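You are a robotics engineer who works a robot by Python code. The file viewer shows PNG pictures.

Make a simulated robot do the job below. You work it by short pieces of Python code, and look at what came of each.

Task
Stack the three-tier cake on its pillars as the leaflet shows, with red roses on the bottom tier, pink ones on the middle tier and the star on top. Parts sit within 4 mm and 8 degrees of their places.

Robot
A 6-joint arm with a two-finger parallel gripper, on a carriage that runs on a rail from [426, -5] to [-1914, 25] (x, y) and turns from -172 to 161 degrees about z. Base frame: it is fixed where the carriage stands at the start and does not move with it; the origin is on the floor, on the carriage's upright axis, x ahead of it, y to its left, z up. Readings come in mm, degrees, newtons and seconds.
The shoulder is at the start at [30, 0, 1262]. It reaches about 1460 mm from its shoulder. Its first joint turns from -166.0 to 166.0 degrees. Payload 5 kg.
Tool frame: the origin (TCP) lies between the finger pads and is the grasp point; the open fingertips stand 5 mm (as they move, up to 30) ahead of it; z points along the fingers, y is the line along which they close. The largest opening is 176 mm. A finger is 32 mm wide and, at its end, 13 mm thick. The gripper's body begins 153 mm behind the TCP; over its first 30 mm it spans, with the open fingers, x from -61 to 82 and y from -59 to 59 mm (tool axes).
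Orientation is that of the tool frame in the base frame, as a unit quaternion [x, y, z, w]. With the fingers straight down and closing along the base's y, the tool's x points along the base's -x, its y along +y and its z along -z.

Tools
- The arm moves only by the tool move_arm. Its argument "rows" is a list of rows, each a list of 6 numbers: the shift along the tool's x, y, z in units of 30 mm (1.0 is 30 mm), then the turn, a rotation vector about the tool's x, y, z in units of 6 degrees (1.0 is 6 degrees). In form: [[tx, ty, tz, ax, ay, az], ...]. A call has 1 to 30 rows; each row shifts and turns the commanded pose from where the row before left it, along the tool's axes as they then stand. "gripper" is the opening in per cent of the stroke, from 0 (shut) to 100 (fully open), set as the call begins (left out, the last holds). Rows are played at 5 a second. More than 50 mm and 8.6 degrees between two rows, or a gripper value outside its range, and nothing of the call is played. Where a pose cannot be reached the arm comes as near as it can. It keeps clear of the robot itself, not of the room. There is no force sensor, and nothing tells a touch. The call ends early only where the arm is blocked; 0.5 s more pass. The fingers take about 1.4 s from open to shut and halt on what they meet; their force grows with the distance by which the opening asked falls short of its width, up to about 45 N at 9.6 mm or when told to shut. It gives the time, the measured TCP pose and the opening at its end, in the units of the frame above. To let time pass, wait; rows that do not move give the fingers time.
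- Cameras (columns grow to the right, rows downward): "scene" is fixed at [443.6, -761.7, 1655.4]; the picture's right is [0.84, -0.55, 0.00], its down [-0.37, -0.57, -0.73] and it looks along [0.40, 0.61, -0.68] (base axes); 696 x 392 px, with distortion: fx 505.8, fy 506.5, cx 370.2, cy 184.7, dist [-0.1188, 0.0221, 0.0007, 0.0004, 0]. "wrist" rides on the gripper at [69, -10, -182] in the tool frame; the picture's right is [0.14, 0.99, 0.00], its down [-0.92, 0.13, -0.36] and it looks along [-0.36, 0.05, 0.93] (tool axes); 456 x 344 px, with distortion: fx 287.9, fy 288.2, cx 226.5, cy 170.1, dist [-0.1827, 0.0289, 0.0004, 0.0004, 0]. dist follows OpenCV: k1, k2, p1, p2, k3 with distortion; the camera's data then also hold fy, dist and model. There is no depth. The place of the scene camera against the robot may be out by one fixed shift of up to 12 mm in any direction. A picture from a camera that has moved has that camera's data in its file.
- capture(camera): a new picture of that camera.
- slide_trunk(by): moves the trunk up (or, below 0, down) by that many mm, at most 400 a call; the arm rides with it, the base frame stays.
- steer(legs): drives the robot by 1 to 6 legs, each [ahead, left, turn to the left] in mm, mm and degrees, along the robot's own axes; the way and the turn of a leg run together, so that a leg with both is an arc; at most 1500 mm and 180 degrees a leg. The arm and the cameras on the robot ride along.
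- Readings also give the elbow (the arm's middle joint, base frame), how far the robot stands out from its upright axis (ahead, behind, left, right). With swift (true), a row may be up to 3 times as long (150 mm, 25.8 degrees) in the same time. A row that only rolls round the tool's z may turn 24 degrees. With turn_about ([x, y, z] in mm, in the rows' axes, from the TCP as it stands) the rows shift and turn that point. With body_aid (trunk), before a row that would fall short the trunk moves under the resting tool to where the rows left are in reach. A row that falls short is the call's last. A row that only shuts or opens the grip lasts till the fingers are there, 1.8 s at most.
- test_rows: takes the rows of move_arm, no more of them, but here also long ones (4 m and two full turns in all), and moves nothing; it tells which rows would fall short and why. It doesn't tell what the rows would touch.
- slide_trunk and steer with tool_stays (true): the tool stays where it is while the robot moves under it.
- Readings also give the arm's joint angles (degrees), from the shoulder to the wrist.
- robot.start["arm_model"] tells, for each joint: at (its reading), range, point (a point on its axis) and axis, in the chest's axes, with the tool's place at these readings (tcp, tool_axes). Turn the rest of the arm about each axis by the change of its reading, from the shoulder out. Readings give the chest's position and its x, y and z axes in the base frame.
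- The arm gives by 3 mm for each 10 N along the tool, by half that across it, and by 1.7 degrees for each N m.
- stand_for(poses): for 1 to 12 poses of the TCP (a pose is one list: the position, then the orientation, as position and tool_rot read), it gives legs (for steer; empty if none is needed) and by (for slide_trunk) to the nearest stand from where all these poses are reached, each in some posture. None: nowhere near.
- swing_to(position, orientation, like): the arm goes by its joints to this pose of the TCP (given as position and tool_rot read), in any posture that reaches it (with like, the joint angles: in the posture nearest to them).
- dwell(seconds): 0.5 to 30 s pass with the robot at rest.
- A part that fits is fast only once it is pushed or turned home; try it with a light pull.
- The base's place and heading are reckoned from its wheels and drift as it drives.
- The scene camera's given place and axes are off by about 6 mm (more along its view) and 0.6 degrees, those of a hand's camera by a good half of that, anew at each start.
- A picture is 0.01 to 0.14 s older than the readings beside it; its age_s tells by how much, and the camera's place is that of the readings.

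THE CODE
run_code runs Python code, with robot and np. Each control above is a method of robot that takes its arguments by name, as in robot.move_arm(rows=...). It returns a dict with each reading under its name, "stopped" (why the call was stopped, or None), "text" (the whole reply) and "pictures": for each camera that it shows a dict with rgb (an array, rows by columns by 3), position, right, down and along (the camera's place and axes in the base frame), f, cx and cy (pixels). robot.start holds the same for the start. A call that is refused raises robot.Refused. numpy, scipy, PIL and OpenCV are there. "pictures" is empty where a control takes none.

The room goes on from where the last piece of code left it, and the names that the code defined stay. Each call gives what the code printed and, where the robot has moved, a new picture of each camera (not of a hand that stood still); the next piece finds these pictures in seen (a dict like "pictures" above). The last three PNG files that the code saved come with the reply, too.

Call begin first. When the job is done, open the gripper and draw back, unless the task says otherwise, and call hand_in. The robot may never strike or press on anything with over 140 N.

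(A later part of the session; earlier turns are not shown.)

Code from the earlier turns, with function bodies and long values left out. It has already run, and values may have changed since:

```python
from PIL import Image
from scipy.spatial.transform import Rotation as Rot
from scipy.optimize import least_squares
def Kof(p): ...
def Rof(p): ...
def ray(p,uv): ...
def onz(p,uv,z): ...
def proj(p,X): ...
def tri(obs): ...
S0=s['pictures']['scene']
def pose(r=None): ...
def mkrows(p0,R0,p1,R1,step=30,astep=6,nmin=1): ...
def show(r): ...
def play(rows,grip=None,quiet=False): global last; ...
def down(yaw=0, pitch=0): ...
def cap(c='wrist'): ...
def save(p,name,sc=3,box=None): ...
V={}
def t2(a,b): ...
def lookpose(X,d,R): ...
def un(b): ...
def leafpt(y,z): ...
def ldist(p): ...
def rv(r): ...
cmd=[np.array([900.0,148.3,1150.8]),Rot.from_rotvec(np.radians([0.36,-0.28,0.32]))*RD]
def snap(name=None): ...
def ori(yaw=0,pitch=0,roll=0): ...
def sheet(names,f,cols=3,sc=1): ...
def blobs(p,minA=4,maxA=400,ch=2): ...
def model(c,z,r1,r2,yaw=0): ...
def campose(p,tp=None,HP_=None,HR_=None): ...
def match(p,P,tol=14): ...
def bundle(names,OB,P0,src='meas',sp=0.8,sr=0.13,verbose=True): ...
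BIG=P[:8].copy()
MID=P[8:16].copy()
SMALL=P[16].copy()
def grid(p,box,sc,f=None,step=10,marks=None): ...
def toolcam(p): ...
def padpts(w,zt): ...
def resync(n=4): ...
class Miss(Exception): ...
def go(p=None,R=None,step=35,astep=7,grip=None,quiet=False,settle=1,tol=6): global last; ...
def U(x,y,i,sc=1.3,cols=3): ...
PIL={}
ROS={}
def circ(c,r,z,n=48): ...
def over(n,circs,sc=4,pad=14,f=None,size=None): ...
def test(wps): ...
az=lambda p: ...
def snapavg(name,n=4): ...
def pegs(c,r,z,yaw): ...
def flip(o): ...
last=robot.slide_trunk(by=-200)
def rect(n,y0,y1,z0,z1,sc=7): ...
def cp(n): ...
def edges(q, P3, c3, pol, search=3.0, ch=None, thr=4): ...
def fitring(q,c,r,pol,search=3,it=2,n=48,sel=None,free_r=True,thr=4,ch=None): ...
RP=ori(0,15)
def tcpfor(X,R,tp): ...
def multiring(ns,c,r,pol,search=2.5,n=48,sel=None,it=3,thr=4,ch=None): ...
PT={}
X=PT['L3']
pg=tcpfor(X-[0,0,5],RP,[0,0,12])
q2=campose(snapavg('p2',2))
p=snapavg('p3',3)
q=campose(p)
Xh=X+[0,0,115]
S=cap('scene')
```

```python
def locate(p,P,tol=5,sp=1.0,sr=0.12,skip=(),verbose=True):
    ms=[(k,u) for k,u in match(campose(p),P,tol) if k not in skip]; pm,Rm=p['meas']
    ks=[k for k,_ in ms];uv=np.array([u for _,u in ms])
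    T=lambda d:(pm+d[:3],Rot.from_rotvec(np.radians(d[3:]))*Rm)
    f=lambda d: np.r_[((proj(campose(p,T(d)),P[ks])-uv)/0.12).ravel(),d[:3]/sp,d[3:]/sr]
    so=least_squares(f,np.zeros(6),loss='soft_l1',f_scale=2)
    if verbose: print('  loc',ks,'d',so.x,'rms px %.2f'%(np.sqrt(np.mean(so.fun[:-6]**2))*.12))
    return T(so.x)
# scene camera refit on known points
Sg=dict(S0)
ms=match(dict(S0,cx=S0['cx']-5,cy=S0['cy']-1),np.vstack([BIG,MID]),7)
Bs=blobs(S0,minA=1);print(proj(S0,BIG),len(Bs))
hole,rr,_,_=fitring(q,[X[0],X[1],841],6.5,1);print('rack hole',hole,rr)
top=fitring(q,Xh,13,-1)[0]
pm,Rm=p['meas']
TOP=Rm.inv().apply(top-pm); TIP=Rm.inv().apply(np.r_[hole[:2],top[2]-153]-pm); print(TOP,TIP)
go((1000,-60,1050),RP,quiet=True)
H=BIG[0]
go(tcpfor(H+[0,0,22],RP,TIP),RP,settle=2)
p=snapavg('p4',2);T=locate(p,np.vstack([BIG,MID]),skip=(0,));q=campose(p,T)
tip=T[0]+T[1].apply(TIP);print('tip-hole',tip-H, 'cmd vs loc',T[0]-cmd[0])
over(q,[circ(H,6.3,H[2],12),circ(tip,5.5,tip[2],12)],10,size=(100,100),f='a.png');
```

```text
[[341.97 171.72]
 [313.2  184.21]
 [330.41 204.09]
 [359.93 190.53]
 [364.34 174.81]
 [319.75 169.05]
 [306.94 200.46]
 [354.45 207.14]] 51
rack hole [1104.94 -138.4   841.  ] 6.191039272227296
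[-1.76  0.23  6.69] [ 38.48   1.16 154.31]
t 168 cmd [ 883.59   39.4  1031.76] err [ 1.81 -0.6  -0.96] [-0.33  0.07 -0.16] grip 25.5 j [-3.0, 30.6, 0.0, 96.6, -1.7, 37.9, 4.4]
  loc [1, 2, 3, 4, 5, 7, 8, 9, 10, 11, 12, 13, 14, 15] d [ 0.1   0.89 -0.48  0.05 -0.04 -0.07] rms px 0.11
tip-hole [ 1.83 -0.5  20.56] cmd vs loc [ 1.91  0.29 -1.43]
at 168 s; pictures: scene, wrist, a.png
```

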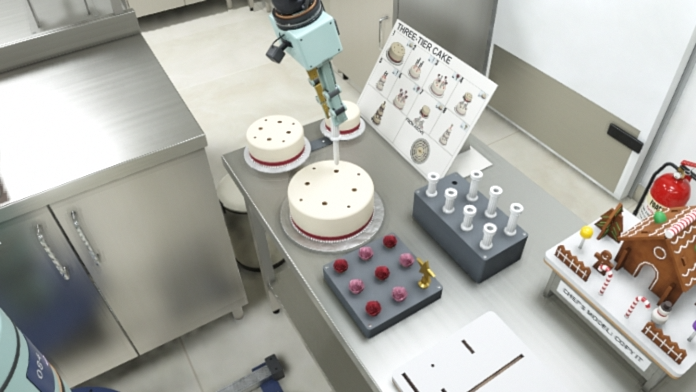

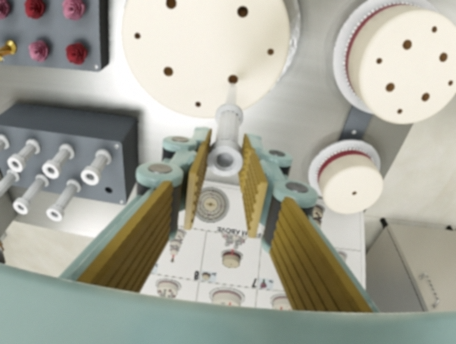

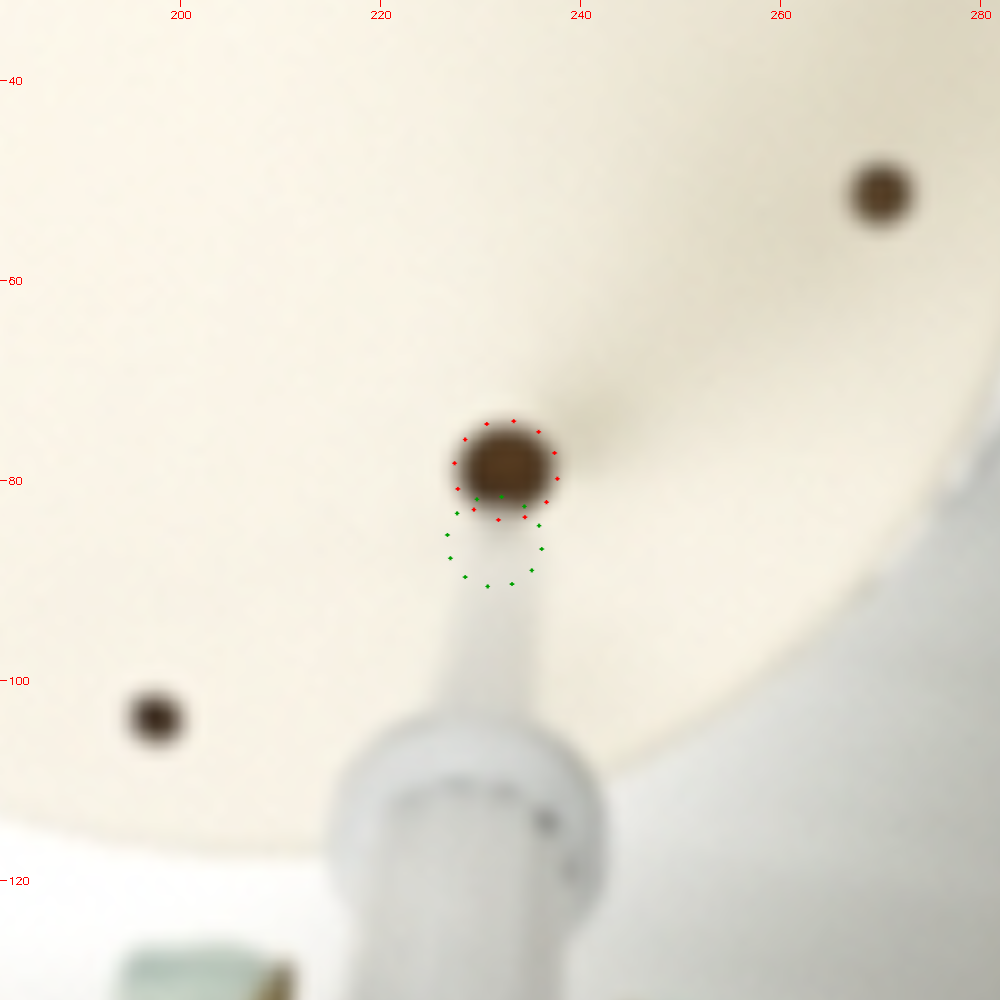

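```python
def look(P,skip=(),verbose=False):
    p=snapavg('cur',2);T=locate(p,P,skip=skip,verbose=verbose);return T,campose(p,T)
def tipgo(target,TP,T,step=10,settle=2,**k):
    # shift the command by what the camera says is missing
    tip=T[0]+T[1].apply(TP); return go(cmd[0]+(np.array(target)-tip),None,step=step,settle=settle,quiet=True,**k)
ALL=np.vstack([BIG,MID])
ax=T[1].apply(TIP-TOP);print('tilt',np.degrees(ax[:2]/-ax[2]))
ims=[]
for h in (12,5,0,-6,-14):
    tipgo(H+[0,0,h],TIP,T)
    T,q=look(ALL,(0,)); tip=T[0]+T[1].apply(TIP); tp=T[0]+T[1].apply(TOP)
    print(h,'tip-hole',tip-H,'top slip',fitring(q,tp,13,-1)[0]-tp,'cmd',cmd[0],last['grip_width'])
    ims.append(grid(q,(205,60,255,185),6,step=20,marks=[(proj(q,circ(H,6.3,H[2],8)),(255,0,0))]))
Image.fromarray(np.hstack(ims)).save('a.png')
```

```text
tilt [-0.28  0.07]
12 tip-hole [ 0.29  0.77 12.16] top slip [-0.01 -0.02  0.  ] cmd [ 881.77   39.89 1023.19] 25.5
5 tip-hole [-0.56 -0.37  5.21] top slip [-0.04 -0.01  0.  ] cmd [ 881.47   39.12 1016.04] 25.5
0 tip-hole [-0.03  0.37 -0.31] top slip [-0.04 -0.01  0.  ] cmd [ 882.03   39.49 1010.82] 25.5
-6 tip-hole [-0.05 -0.27 -5.91] top slip [-0.08 -0.03  0.  ] cmd [ 882.06   39.12 1005.14] 25.5
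-14 tip-hole [  0.01  -0.25 -13.23] top slip [-0.1   0.02  0.  ] cmd [882.1   39.39 997.05] 25.5
at 172 s; pictures: scene, wrist, a.png
```

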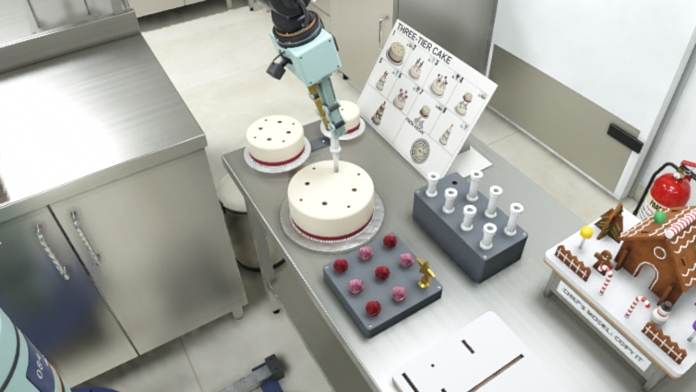

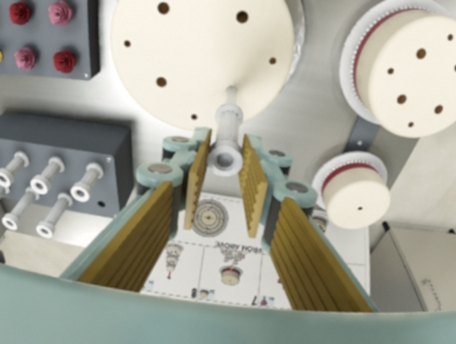

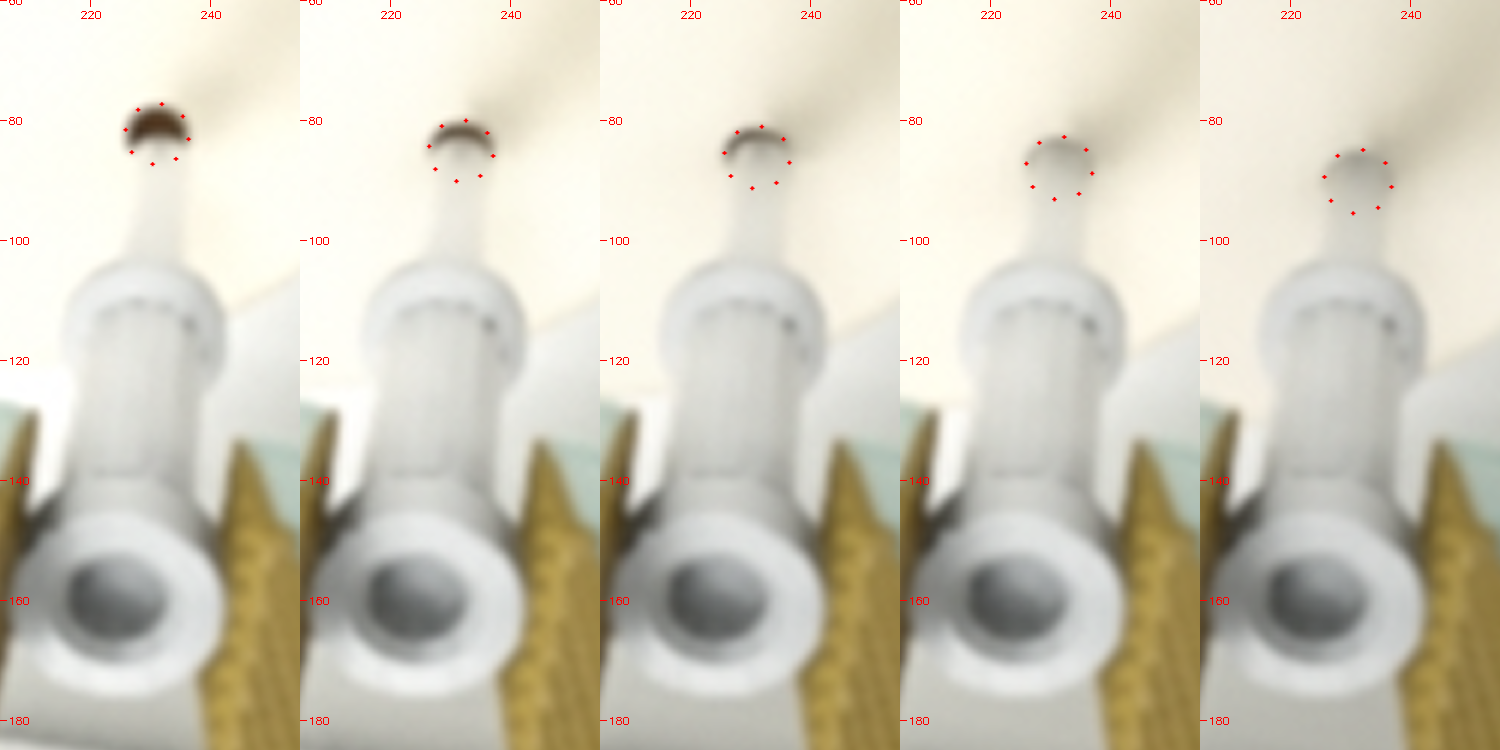

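```python
ims=[]
for h in (120,95,82,77,74.5,72.5):
    tipgo(H+[0,0,h],TOP,T,step=8)
    T,q=look(ALL,(0,)); tip=T[0]+T[1].apply(TIP); tp=T[0]+T[1].apply(TOP)
    print(h,'top-hole',tp-H,'top slip',fitring(q,tp,13,-1)[0]-tp,'loc-cmd',T[0]-cmd[0],'meas-cmd',pose()[0]-cmd[0],last['grip_width'])
    ims.append(grid(q,(205,80,255,185),5,step=20,marks=[(proj(q,circ(H,13,H[2],12)),(255,0,0))]))
    if T[0][2]-cmd[0][2]>3: break
Image.fromarray(np.hstack(ims)).save('a.png')
```

```text
120 top-hole [ -0.19  -0.5  119.25] top slip [-0.08 -0.02  0.  ] loc-cmd [ 0.92  0.11 -1.27] meas-cmd [ 1.49 -0.18 -2.07] 25.5
95 top-hole [ 0.1   0.   96.06] top slip [-0.06 -0.07  0.  ] loc-cmd [ 1.02  0.1  -0.21] meas-cmd [1.8  0.42 0.78] 25.5
82 top-hole [ 0.3  -0.06 81.9 ] top slip [-0.12 -0.1   0.  ] loc-cmd [ 1.31  0.04 -0.31] meas-cmd [ 1.71  0.32 -0.66] 25.5
77 top-hole [-0.28 -0.13 76.59] top slip [-0.06 -0.02  0.  ] loc-cmd [ 1.04 -0.1  -0.72] meas-cmd [ 2.2  -0.44 -0.36] 25.5
74.5 top-hole [-0.35 -0.19 74.85] top slip [0.01 0.02 0.  ] loc-cmd [ 0.68 -0.29 -0.37] meas-cmd [ 0.72 -1.17  0.03] 25.5
72.5 top-hole [ 0.07  0.26 74.83] top slip [-0.09 -0.13  0.  ] loc-cmd [ 0.77 -0.01  1.96] meas-cmd [ 0.77 -0.85  2.28] 25.5
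at 177 s; pictures: scene, wrist, a.png
```

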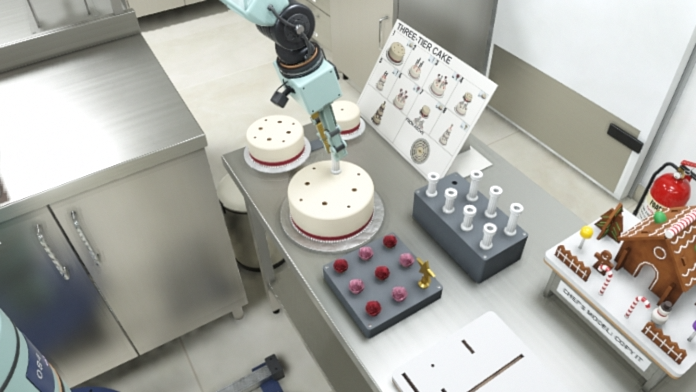

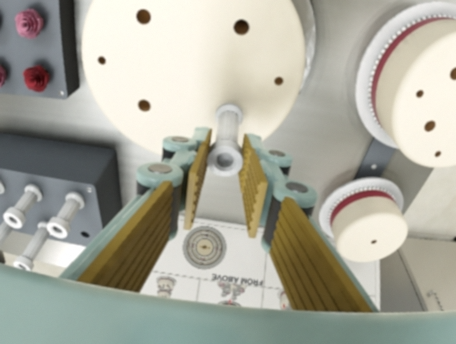

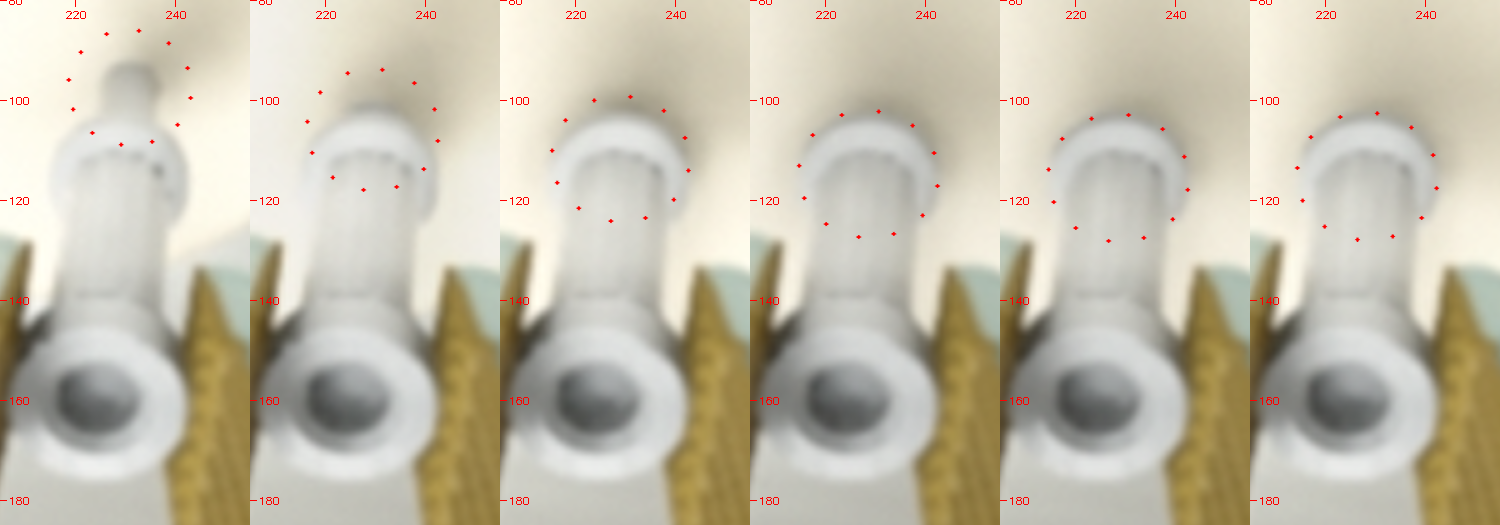

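```python
def grip(g,n=2):
    play([[0.]*6],g,True); play([[0.]*6]*n,None,True); return last['grip_width']
def release(g=24,up=55,relax=1.8):
    go(cmd[0]+[0,0,relax],quiet=True); grip(g); go(cmd[0]+[0,0,up],step=15,quiet=True)
release()
def pick_pillar(k,L,spike,zc=1050):
    global TOP,TIP
    X=PT[k];pg=tcpfor(X-[0,0,5],RP,[0,0,12])
    go([cmd[0][0],cmd[0][1],max(cmd[0][2],985)],quiet=True)
    go([pg[0],pg[1],max(pg[2]+70,985)],RP,grip=24,quiet=True)
    go(pg+[0,0,30],RP,settle=2,quiet=True,step=20)
    p=snapavg('cur',2);q=campose(p);c=fitring(q,X,13,-1);pm,Rm=p['meas']
    print('seen',c[0]-X,c[1:],'meas-cmd',pm-cmd[0],np.degrees((Rm*cmd[1].inv()).as_rotvec()))
    assert np.linalg.norm(c[0]-X)<3.5 and abs(c[1]-13)<0.7
    d=c[0]-pm; d[2]=X[2]-(pm[2]+cmd[0][2])/2
    g=cmd[0]+d+(pg-X)
    go(g,step=12,settle=2,quiet=True)
    w=grip(0); print('width',w); assert 24<w<27
    p=snapavg('cur',2);pm0=p['meas'][0]
    go(g+[0,0,25],step=10,quiet=True); go(g+[0,0,spike+35],step=20,settle=2,quiet=True)
    p=snapavg('cur',3);q=campose(p);pm,Rm=p['meas']
    ztop=pm[2]+(X[2]-((pm0[2]+pm[2]-spike-35+g[2])/3))
    top=fitring(q,[X[0],X[1],ztop],13,-1); hz=ztop-L-spike-35
    hole=fitring(q,[top[0][0],top[0][1],hz],6.2,1)
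    TOP=Rm.inv().apply(top[0]-pm); TIP=Rm.inv().apply(np.r_[hole[0][:2],ztop-L-spike]-pm)
    print('TOP',TOP,top[1:],'TIP',TIP,hole[1:],'w',last['grip_width'])
    tip=pm+Rm.apply(TIP)
    return grid(q,(200,60,260,185),6,step=20,marks=[(proj(q,circ(tip,5,tip[2],8)),(255,0,0)),(proj(q,circ(top[0],13,ztop,12)),(0,160,0))])
def hover(H,P,skip,h=20):
    go(tcpfor(H+[0,0,h],RP,TIP),RP,settle=2,quiet=True,step=25)
    T,q=look(P,skip,True); ax=T[1].apply(TIP-TOP);print('tilt',np.degrees(ax[:2]/-ax[2]))
    tipgo(H+[0,0,8],TIP,T); T,q=look(P,skip); tip=T[0]+T[1].apply(TIP); print('tip-hole',tip-H)
    return T,grid(q,(200,60,260,185),6,step=20,marks=[(proj(q,circ(H,6.3,H[2],8)),(255,0,0))])
a=pick_pillar('L2',75,78)
go((1000,-120,1060),quiet=True)
H=BIG[3]
go(tcpfor(H+[0,0,45],RP,TIP),quiet=True)
T,b=hover(H,ALL,(0,3))
Image.fromarray(np.hstack([a,b])).save('a.png')
```

```text
seen [0.85 0.39 0.  ] (np.float64(13.154201500728396), 48, np.float64(0.13852237247466448)) meas-cmd [ 1.57 -0.38  0.36] [-0.33 -0.06 -0.16]
width 25.8
TOP [-1.47  0.19  7.03] (np.float64(12.90318597784643), 48, np.float64(0.1287248659523179)) TIP [ 38.06   0.31 154.83] (np.float64(6.208350422368221), 48, np.float64(0.11150050307037151)) w 25.8
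  loc [1, 2, 4, 5, 7, 10, 11, 12, 15] d [-0.44 -0.36 -0.69  0.07  0.05 -0.12] rms px 0.49
tilt [-0.07 -0.1 ]
tip-hole [-0.14 -0.6   7.93]
at 194 s; pictures: scene, wrist, a.png
```

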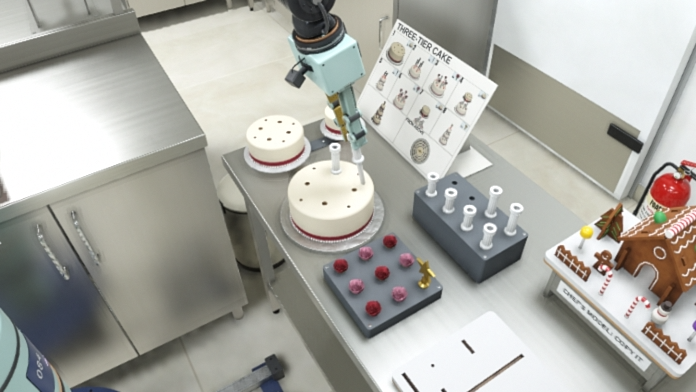

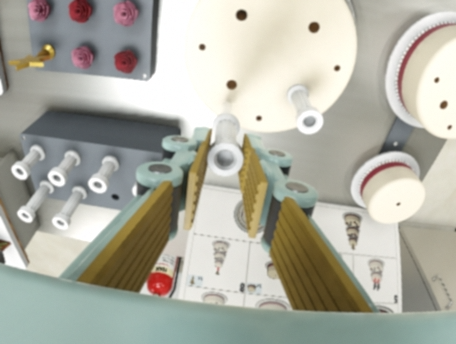

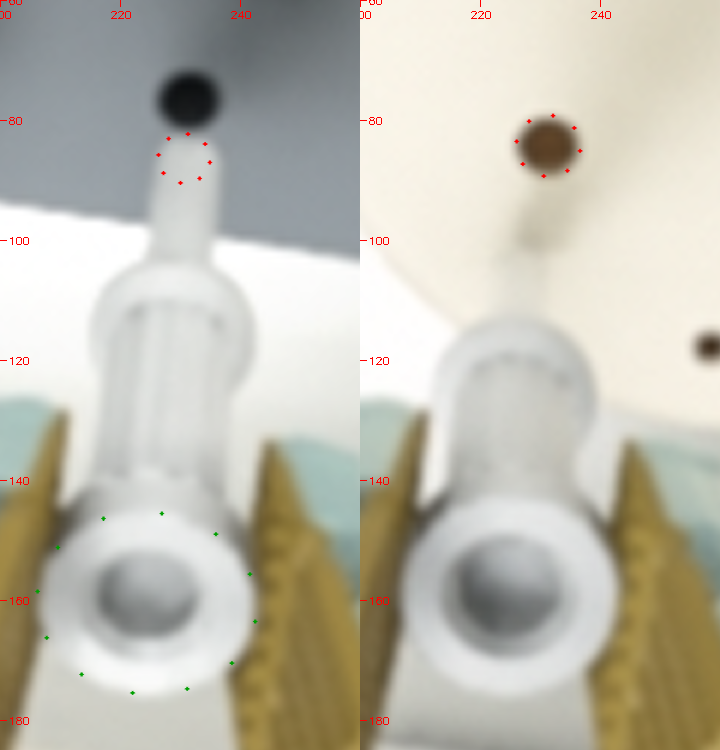

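```python
go(cmd[0]+[0,0,70],quiet=True)
go((775,-208,cmd[0][2]),settle=2)
go((775,-208,1040),settle=2)
p=snapavg('p5',4);q=campose(p)
grid(q,(190,70,270,185),9,'a.png',step=10)
S=cap('scene');S['rgb']=np.mean([cap('scene')['rgb'] for i in range(3)],0).round().astype(np.uint8)
grid(S,(320,150,400,280),8,'b.png')
Image.fromarray(np.hstack([grid(k,(410,150,535,260),5,step=0) for k in(S0,S)])).save('c.png')
```

```text
t 197 cmd [ 775.   -208.   1088.52] err [ 0.4   0.7  -1.82] [-0.08  0.3  -0.24] grip 25.8 j [17.3, 22.0, 0.0, 104.0, 6.5, 39.9, -21.6]
t 198 cmd [ 775. -208. 1040.] err [0.8 1.  0.3] [-0.07  0.05 -0.36] grip 25.8 j [17.3, 24.2, 0.0, 107.1, 7.5, 34.6, -22.7]
at 198 s; pictures: scene, wrist, a.png, b.png, c.png
```

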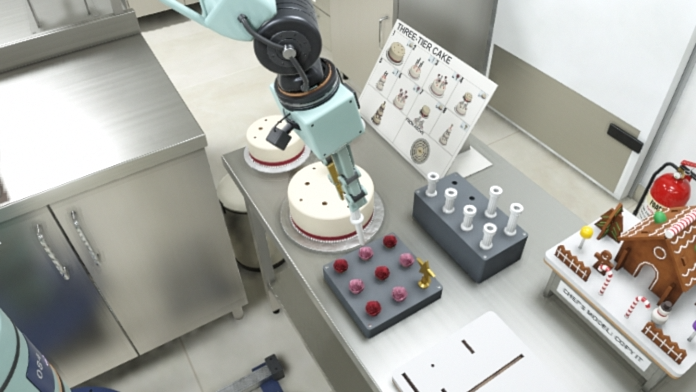

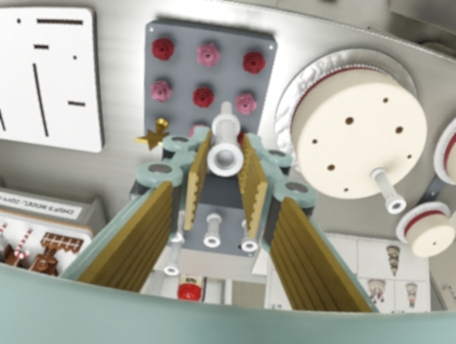

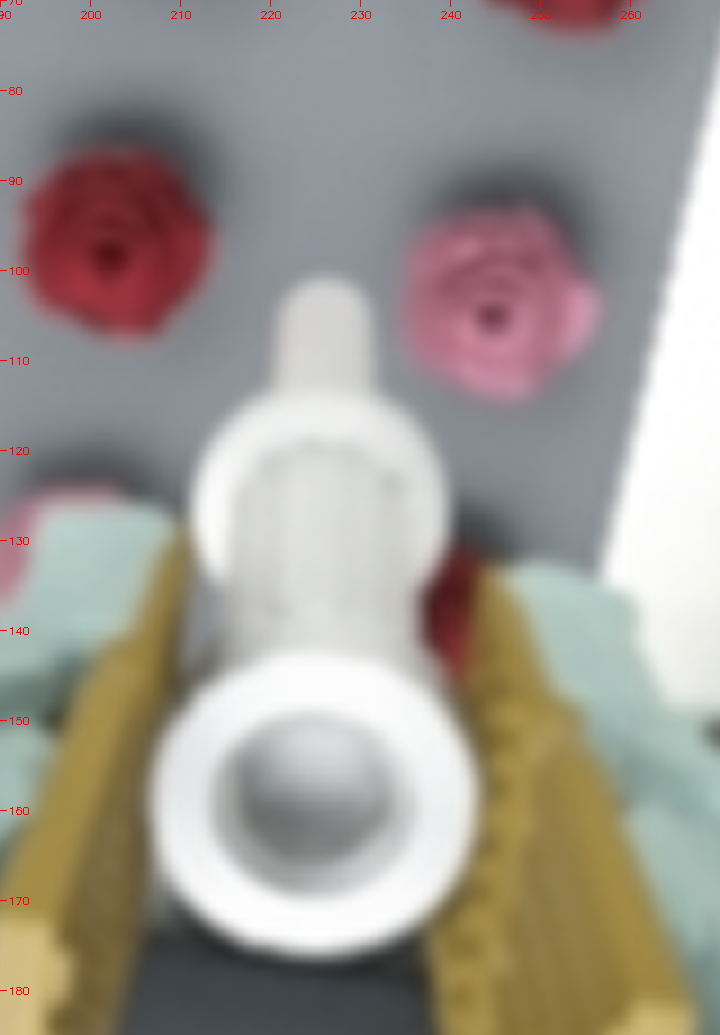

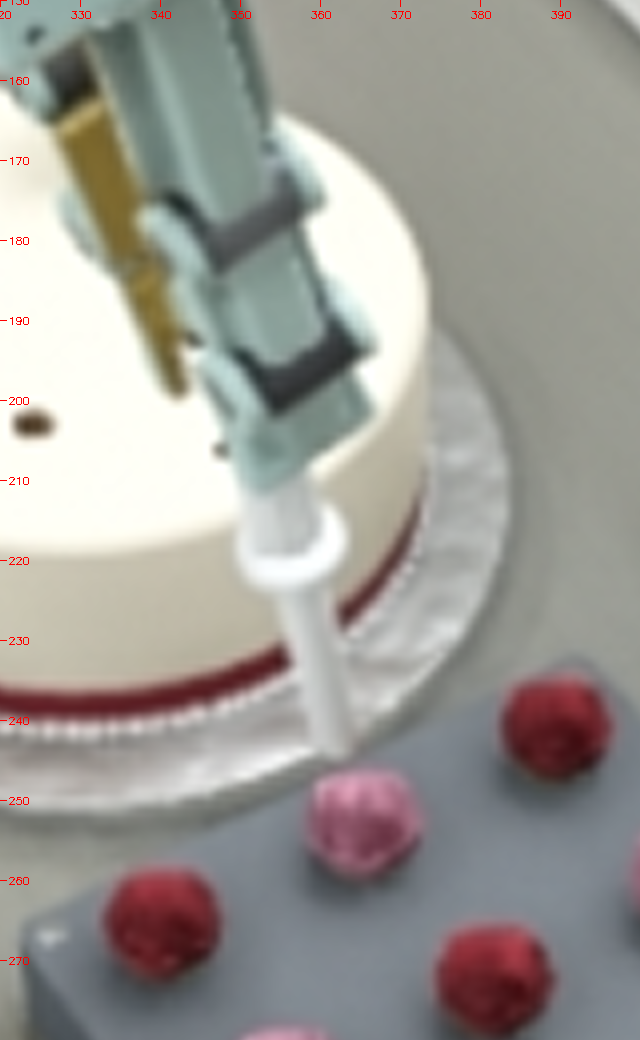

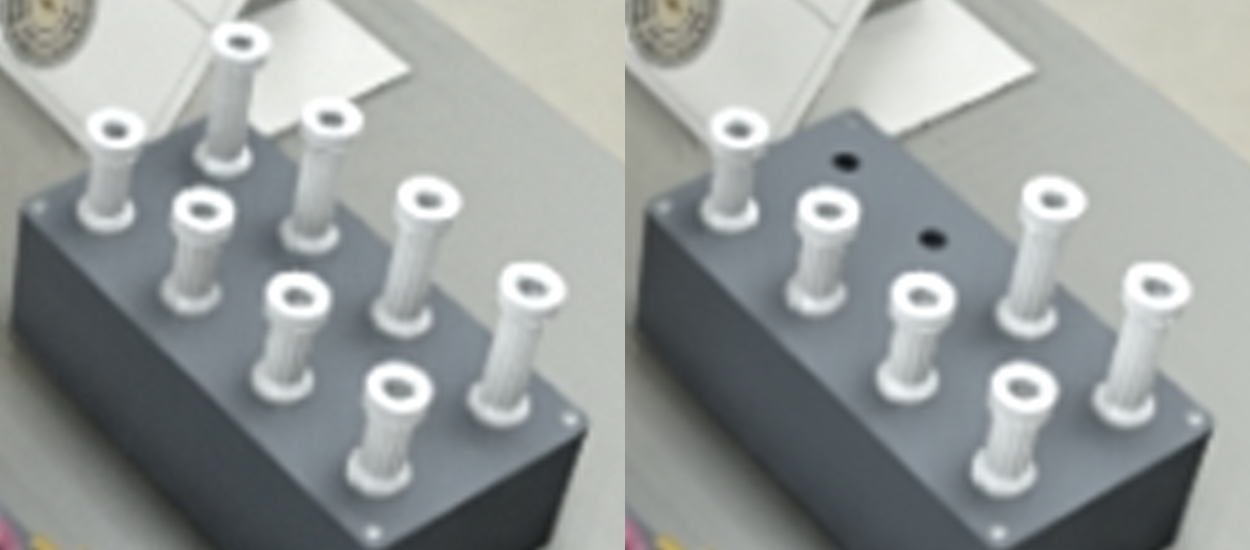

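```python
def circ3(c,ax,r,n=48):
    ax=ax/np.linalg.norm(ax); u=np.array([1.,0,0]);u=u-ax*(u@ax);u/=np.linalg.norm(u);v=np.cross(ax,u)
    a=np.linspace(0,2*np.pi,n,endpoint=False); return c+r*(np.outer(np.cos(a),u)+np.outer(np.sin(a),v))
def raydist(q,E,c,ax,r):
    out=[]
    for e in E:
        o,d=ray(q,e[1:3]); X=o+d*((c-o)@ax)/(d@ax); out.append(np.linalg.norm(X-c)-r)
    return np.array(out)
def arc(E,half,n=48):
    a=(E[:,0]*360/n+180)%360-180; return E[np.abs(a)<=half]
TOP1=np.array([-1.76,0.23,6.69]);TIP1=np.array([38.48,1.16,154.31]);ax1=(TIP1-TOP1)/np.linalg.norm(TIP1-TOP1)
for n,s0,r0,half in[('p2',72,13,110),('p3',147,5.5,90)]:
    q=toolcam(V[n]);E=arc(edges(q,circ3(TOP1+s0*ax1,ax1,r0),TOP1+s0*ax1,-1,3),half)
    so=least_squares(lambda x:raydist(q,E,TOP1+x[0]*ax1+[0,x[2],0],ax1,x[1]),[s0,r0,0],loss='cauchy',f_scale=.3);print(n,so.x,len(E),np.median(abs(so.fun)))
```

```text
p2 [73.44 13.25  0.27] 29 0.10239113520926679
p3 [148.06   5.74   0.5 ] 25 0.12548400845281993
at 198 s; pictures: none, as the robot has not moved
```

```python
def fitpillar(p,top,tip,sf=73.4,st=148.0,Ltot=153,usetip=True,search=3):
    q=toolcam(p); x=np.r_[top,(tip-top)[:2]/(tip-top)[2]]; z0=top[2]
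    parts=[(0,12.9,180),(sf,13.25,110)]+([(st,5.74,90)] if usetip else [])
    def AX(x): a=np.r_[x[3:5],1]; return a/np.linalg.norm(a)
    for it in range(3):
        Es=[arc(edges(q,circ3(x[:3]+s_*AX(x),AX(x),r),x[:3]+s_*AX(x),-1,search if it==0 else 2),h) for s_,r,h in parts]
        f=lambda x: np.r_[np.concatenate([raydist(q,E,x[:3]+s_*AX(x),AX(x),r) for E,(s_,r,h) in zip(Es,parts)]),(x[2]-z0)*1.0]
        so=least_squares(f,x,loss='cauchy',f_scale=.3);x=so.x
    ms=[(proj(q,circ3(x[:3]+s_*AX(x),AX(x),r,16)),(255,0,0)) for s_,r,h in parts]
    print('fit',[len(E) for E in Es],np.median(abs(so.fun)))
    return x[:3],x[:3]+Ltot*AX(x),grid(q,(195,60,265,185),7,step=20,marks=ms)
q=toolcam(V['p5']);o,d=ray(q,(226,105.5)); t=np.linspace(250,400,1500);c=o+t[:,None]*d; t0=np.array([-0.5,0.3,7])
g=c[np.abs(np.linalg.norm(c-t0,axis=1)-148).argmin()];print(g)
TOP,TIP,im=fitpillar(V['p5'],t0,g);print(TOP,TIP);Image.fromarray(im).save('a.png')
# scene camera refit
obsS=[(BIG[0],(672,342)),(BIG[1],(614,367)),(BIG[2],(649,406)),(BIG[3],(709,379)),(MID[0],(558,243)),(MID[1],(522,256)),(MID[2],(538,278)),(MID[3],(577,264)),(SMALL,(684,219)),
 (PT['S3']-[0,0,1],(866,352)),(PT['S0']-[0,0,1],(979,456)),(PT['L3']-[0,0,1],(916,317)),(PT['L0']-[0,0,1],(1033,414)),(ROS['scr00'],(738,655)),(ROS['scr02'],(657,537))]
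XS=np.array([a for a,b in obsS]);US=np.array([b for a,b in obsS])/2-.25
Bs=blobs(S0,minA=1)
for i in range(9):
    dd=np.linalg.norm(Bs[:,:2]-US[i],axis=1)
    if dd.min()<1.2: US[i]=Bs[dd.argmin(),:2]
def scam(x,p=S0):
    q=dict(p);R=Rot.from_rotvec(np.radians(x[3:])).as_matrix()@Rof(S0);q['position']=S0['position']+x[:3];q['right'],q['down'],q['along']=R.T;return q
so=least_squares(lambda x:np.r_[(proj(scam(x),XS)-US).ravel()/.25,x[:3]/12,x[3:]/.8],np.zeros(6),loss='soft_l1');SX=so.x;print(SX,so.fun[:-6]*.25)
pm,Rm=pose();ax=(TIP-TOP)/153
grid(scam(SX,S),(335,195,380,255),14,'b.png',marks=[(proj(scam(SX),pm+Rm.apply(circ3(TOP+s_*ax,ax,r,16))),(255,0,0)) for s_,r in[(73,13),(148,5.5)]]);
```

```text
[ 15.32  -1.72 154.16]
fit [48, 29, 25] 0.13880881343146712
[-0.5   0.31  6.77] [ 15.6   -1.52 158.91]
[ 9.99  0.92 -4.9  -0.14  0.06 -0.38] [-0.03 -0.03 -0.06  0.27 -0.02  0.38 -0.    0.19 -0.1  -0.08 -0.03  0.12  0.09  0.11  0.03  0.04 -0.03 -0.47  0.17  0.07  0.17 -0.1   0.16 -0.19
 -0.1   0.66  0.05 -2.2  -1.87 -1.52]
at 198 s; pictures: a.png, b.png
```

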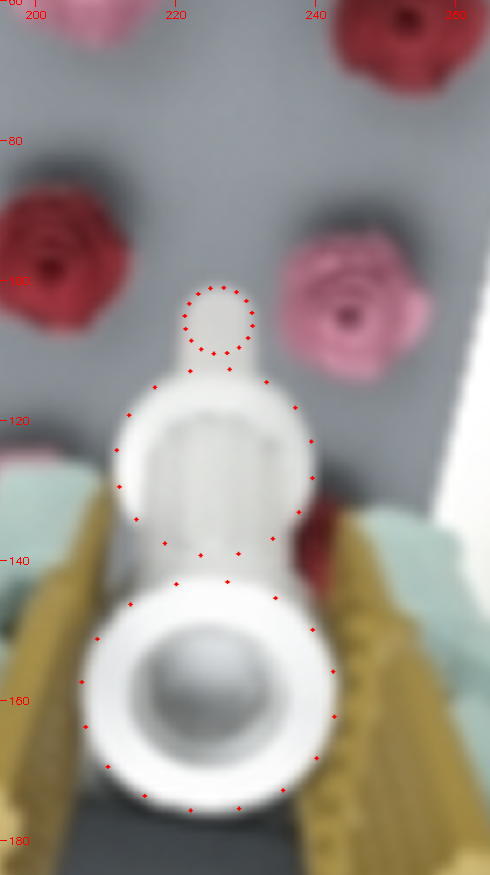

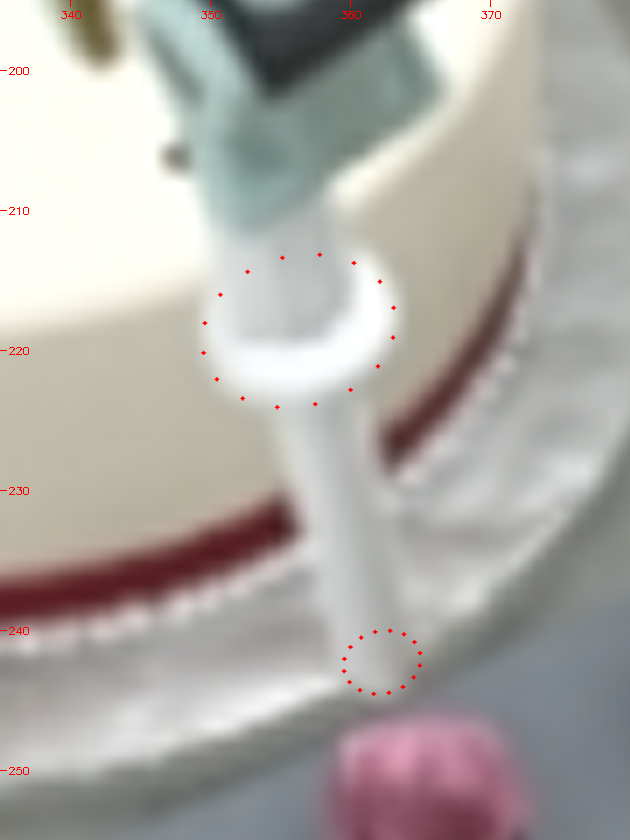

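```python
def upright(R,axt):
    a=R.apply(axt);a/=np.linalg.norm(a);v=np.cross(a,[0,0,-1.]);return Rot.from_rotvec(v/max(np.linalg.norm(v),1e-9)*np.arcsin(np.linalg.norm(v)))*R
def hover(H,P,skip,R,h=20):
    go(tcpfor(H+[0,0,h],R,TIP),R,settle=2,quiet=True,step=25)
    T,q=look(P,skip,True); ax=T[1].apply(TIP-TOP);print('tilt',np.degrees(ax[:2]/-ax[2]))
    tipgo(H+[0,0,8],TIP,T); T,q=look(P,skip); tip=T[0]+T[1].apply(TIP); print('tip-hole',tip-H)
    return T,grid(q,(200,60,260,185),6,step=20,marks=[(proj(q,circ(H,6.3,H[2],8)),(255,0,0))])
R2=upright(RP,TIP-TOP)
go((800,-200,1110),R2,quiet=True)
H=BIG[3]
go(tcpfor(H+[0,0,95],R2,TIP),quiet=True)
T,a=hover(H,ALL,(0,3),R2)
tipgo(H+[0,0,1],TIP,T); T,q=look(ALL,(0,3)); print(T[0]+T[1].apply(TIP)-H)
b=grid(q,(200,60,260,185),6,step=20,marks=[(proj(q,circ(H,6.3,H[2],8)),(255,0,0))])
Image.fromarray(np.hstack([a,b])).save('a.png')
```

```text
loc [1, 2, 5, 6, 7, 8, 10, 11, 12, 15] d [-0.64  0.72 -1.09  0.03  0.01  0.01] rms px 0.49
tilt [ 0.14 -0.29]
tip-hole [-0.34 -0.37  7.79]
[-0.56 -0.32  0.74]
at 204 s; pictures: scene, wrist, a.png
```

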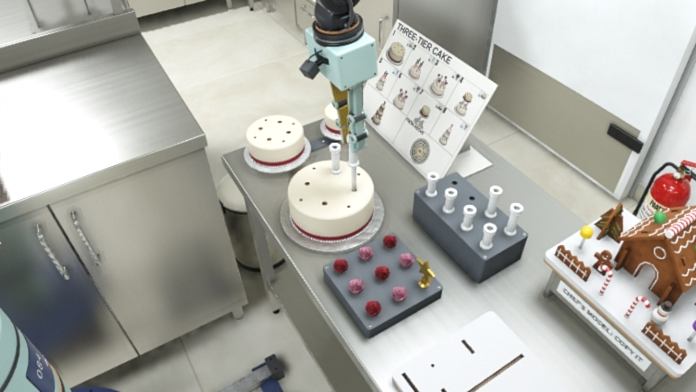

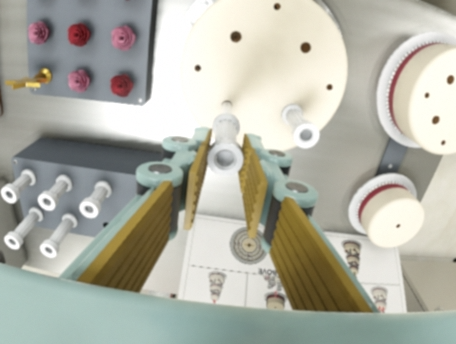

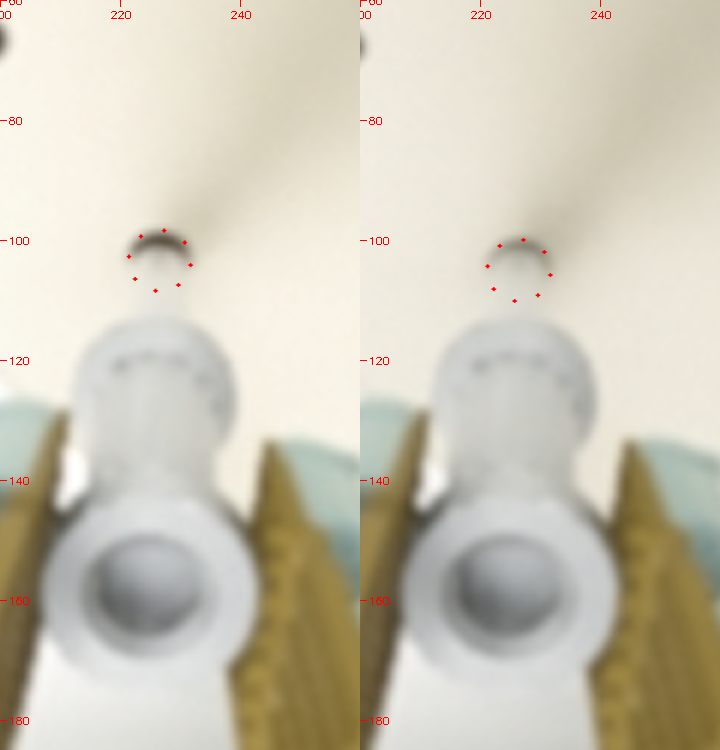

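```python
print([(k,(u-proj(q,ALL[k])[0]).round(2)) for k,u in match(q,ALL,5)])
def insert_pillar(H,P,skip,T,L,spike):
    base=T[0][2]-cmd[0][2]; ims=[]
    for h in (L+spike-5,L+spike-13,L+spike-35,L+20,L+4,L-2):
        tipgo(H+[0,0,h],TOP,T,step=8) if h<L+spike-20 else tipgo(H+[0,0,h-L-spike],TIP,T,step=8)
        T,q=look(P,skip); tp=T[0]+T[1].apply(TOP); lag=T[0][2]-cmd[0][2]-base
        print(h,'top-hole',tp-H,'slip',fitring(q,tp,13,-1)[0][:2]-tp[:2],'lag %.1f'%lag,last['grip_width'])
        ims.append(grid(q,(205,75,255,185),5,step=20,marks=[(proj(q,circ(H,13,H[2],12)),(255,0,0))]))
        if lag>3.2 and h>L: Image.fromarray(np.hstack(ims)).save('b.png'); raise Miss('lag')
    Image.fromarray(np.hstack(ims)).save('b.png'); return tp-H
insert_pillar(H,ALL,(0,3),T,75,78)
```

```text
[(1, array([-0.04, -0.03])), (2, array([0.06, 0.01])), (3, array([ 1.5 , -3.68])), (5, array([-0.07,  0.  ])), (6, array([0.08, 0.12])), (7, array([-0.08, -0.05])), (10, array([ 0.02, -0.  ])), (11, array([0.02, 0.  ])), (12, array([0.03, 0.01])), (15, array([-0.02, -0.05]))]
148 top-hole [  0.26   1.25 147.9 ] slip [-0.34  0.13] lag -0.1 25.8
140 top-hole [  0.62   0.61 140.37] slip [-0.3   0.11] lag 0.3 25.8
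118 top-hole [  0.17  -0.01 117.46] slip [-0.27  0.13] lag -0.3 25.8
95 top-hole [-0.29  0.02 96.55] slip [-0.28  0.12] lag 1.3 25.8
79 top-hole [ 0.48 -0.2  78.24] slip [-0.32  0.1 ] lag 0.5 25.8
73 top-hole [-0.12 -0.01 75.2 ] slip [-0.29  0.11] lag 2.7 25.8
at 209 s; pictures: scene, wrist, b.png
```

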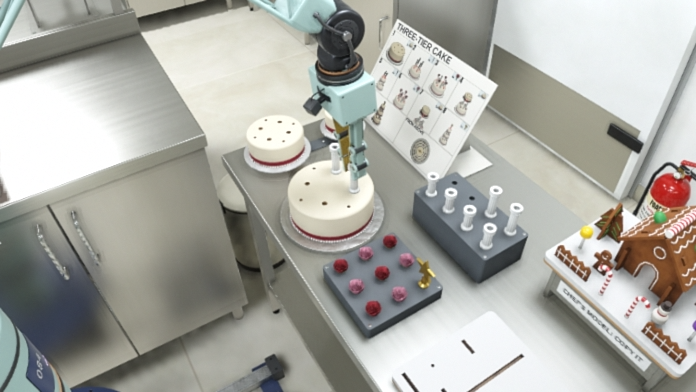

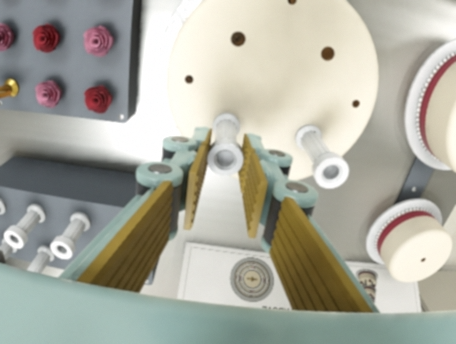

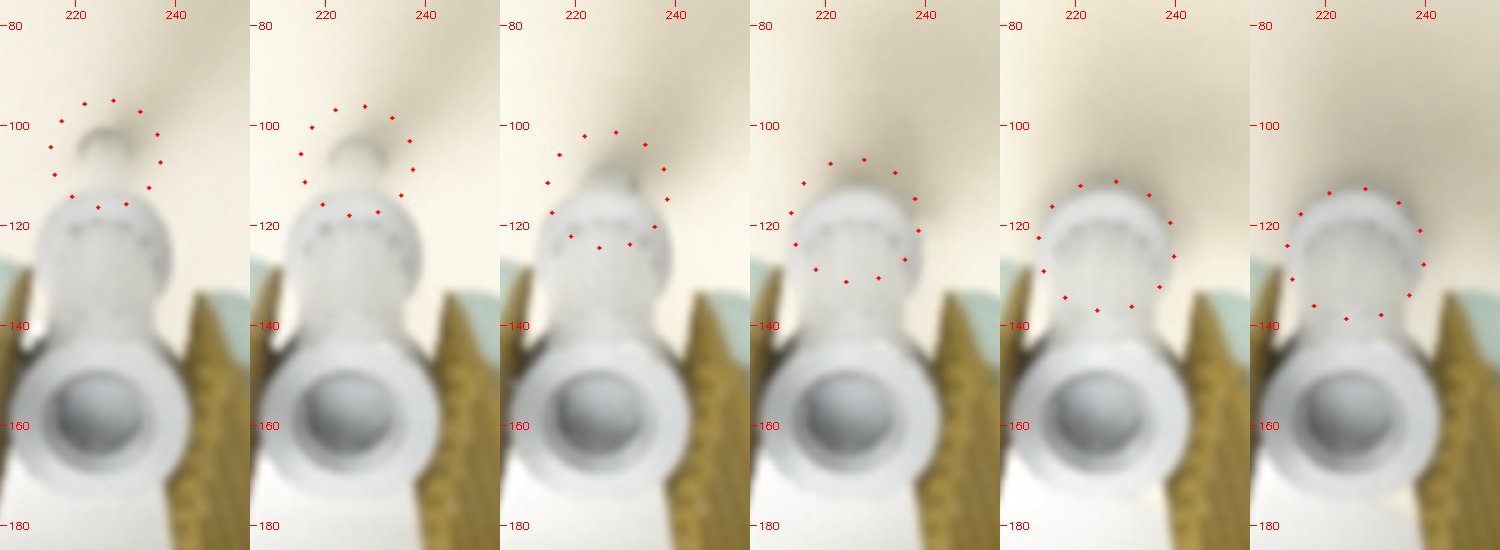

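```python
release()
a=pick_pillar('L1',75,78)
go([cmd[0][0],cmd[0][1],1100],quiet=True)
H=BIG[1];g=tcpfor(H,RP,TIP)
go([g[0],g[1],1105],quiet=True)
T,b=hover(H,ALL,(0,3,1),RP)
Image.fromarray(np.hstack([a,b])).save('a.png')
```

```text
seen [1.17 0.84 0.  ] (np.float64(12.85321369675277), 48, np.float64(0.1587498897976216)) meas-cmd [1.96 0.06 0.42] [-0.3  -0.06 -0.39]
width 25.4
TOP [-1.86  0.22  6.91] (np.float64(12.953459902651478), 48, np.float64(0.09694443555421461)) TIP [ 38.03   0.93 154.62] (np.float64(6.253492164671952), 48, np.float64(0.03089953168608739)) w 25.4
  loc [2, 5, 6, 7, 8, 9, 10, 11, 12, 13, 14, 15] d [-0.67  0.37  0.13 -0.08  0.01 -0.05] rms px 0.05
tilt [-0.06  0.01]
tip-hole [-0.35  0.43  8.7 ]
at 228 s; pictures: scene, wrist, a.png
```

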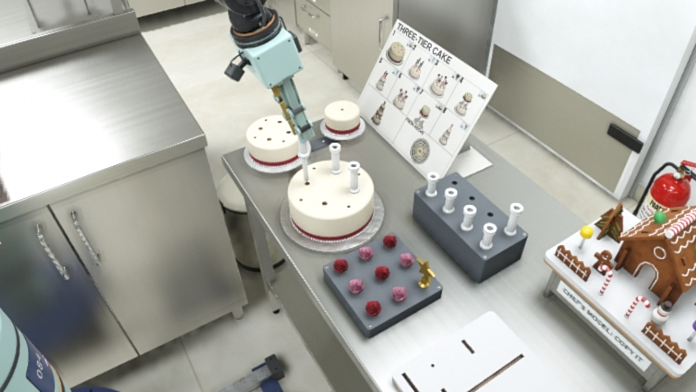

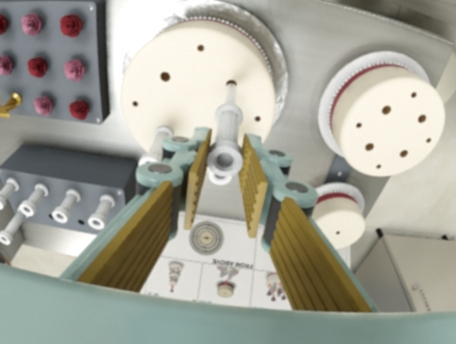

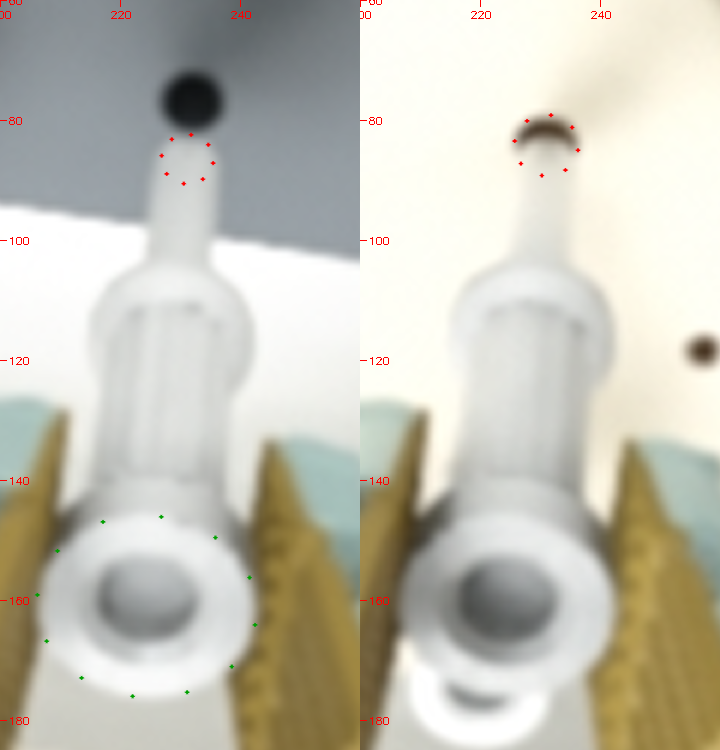

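```python
tipgo(H+[0,0,1],TIP,T); T,q=look(ALL,(0,3,1))
e=insert_pillar(H,ALL,(0,3,1),T,75,78); assert abs(e[2]-75)<1.2
release()
a=pick_pillar('L0',75,78)
go([cmd[0][0]-10,cmd[0][1],1090],quiet=True)
H=BIG[2];g=tcpfor(H,RP,TIP)
go([g[0],g[1],1115],quiet=True)
T,b=hover(H,ALL,(0,3,1,2),RP)
Image.fromarray(np.hstack([a,b])).save('a.png')
```

```text
148 top-hole [  0.28  -0.03 148.63] slip [-0.13  0.02] lag 0.6 25.4
140 top-hole [  0.86   0.69 139.92] slip [-0.12  0.11] lag 0.5 25.4
118 top-hole [ -0.55  -0.56 117.64] slip [-0.02  0.04] lag 0.2 25.4
95 top-hole [ 0.23 -0.03 94.76] slip [-0.03  0.07] lag -0.0 25.4
79 top-hole [-0.18  0.47 79.71] slip [0.02 0.05] lag 0.7 25.4
73 top-hole [ 0.55 -0.12 74.18] slip [0.01 0.09] lag 1.8 25.4
seen [-0.05  0.21  0.  ] (np.float64(12.834786612450587), 48, np.float64(0.1419750483522213)) meas-cmd [ 0.49  0.13 -0.63] [-0.17 -0.17 -0.48]
width 25.7
TOP [-1.29  0.25  7.99] (np.float64(13.034832868914771), 48, np.float64(0.13594220761808629)) TIP [ 38.43  -0.38 155.75] (np.float64(6.3365448712617605), 48, np.float64(0.11590579446012361)) w 25.7
  loc [5, 6, 7, 8, 10, 11, 12, 15] d [ 0.41  0.75 -0.72  0.08  0.02  0.05] rms px 0.22
tilt [ 0.11 -0.33]
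tip-hole [-0.18  0.05  8.37]
at 254 s; pictures: scene, wrist, b.png, a.png
```

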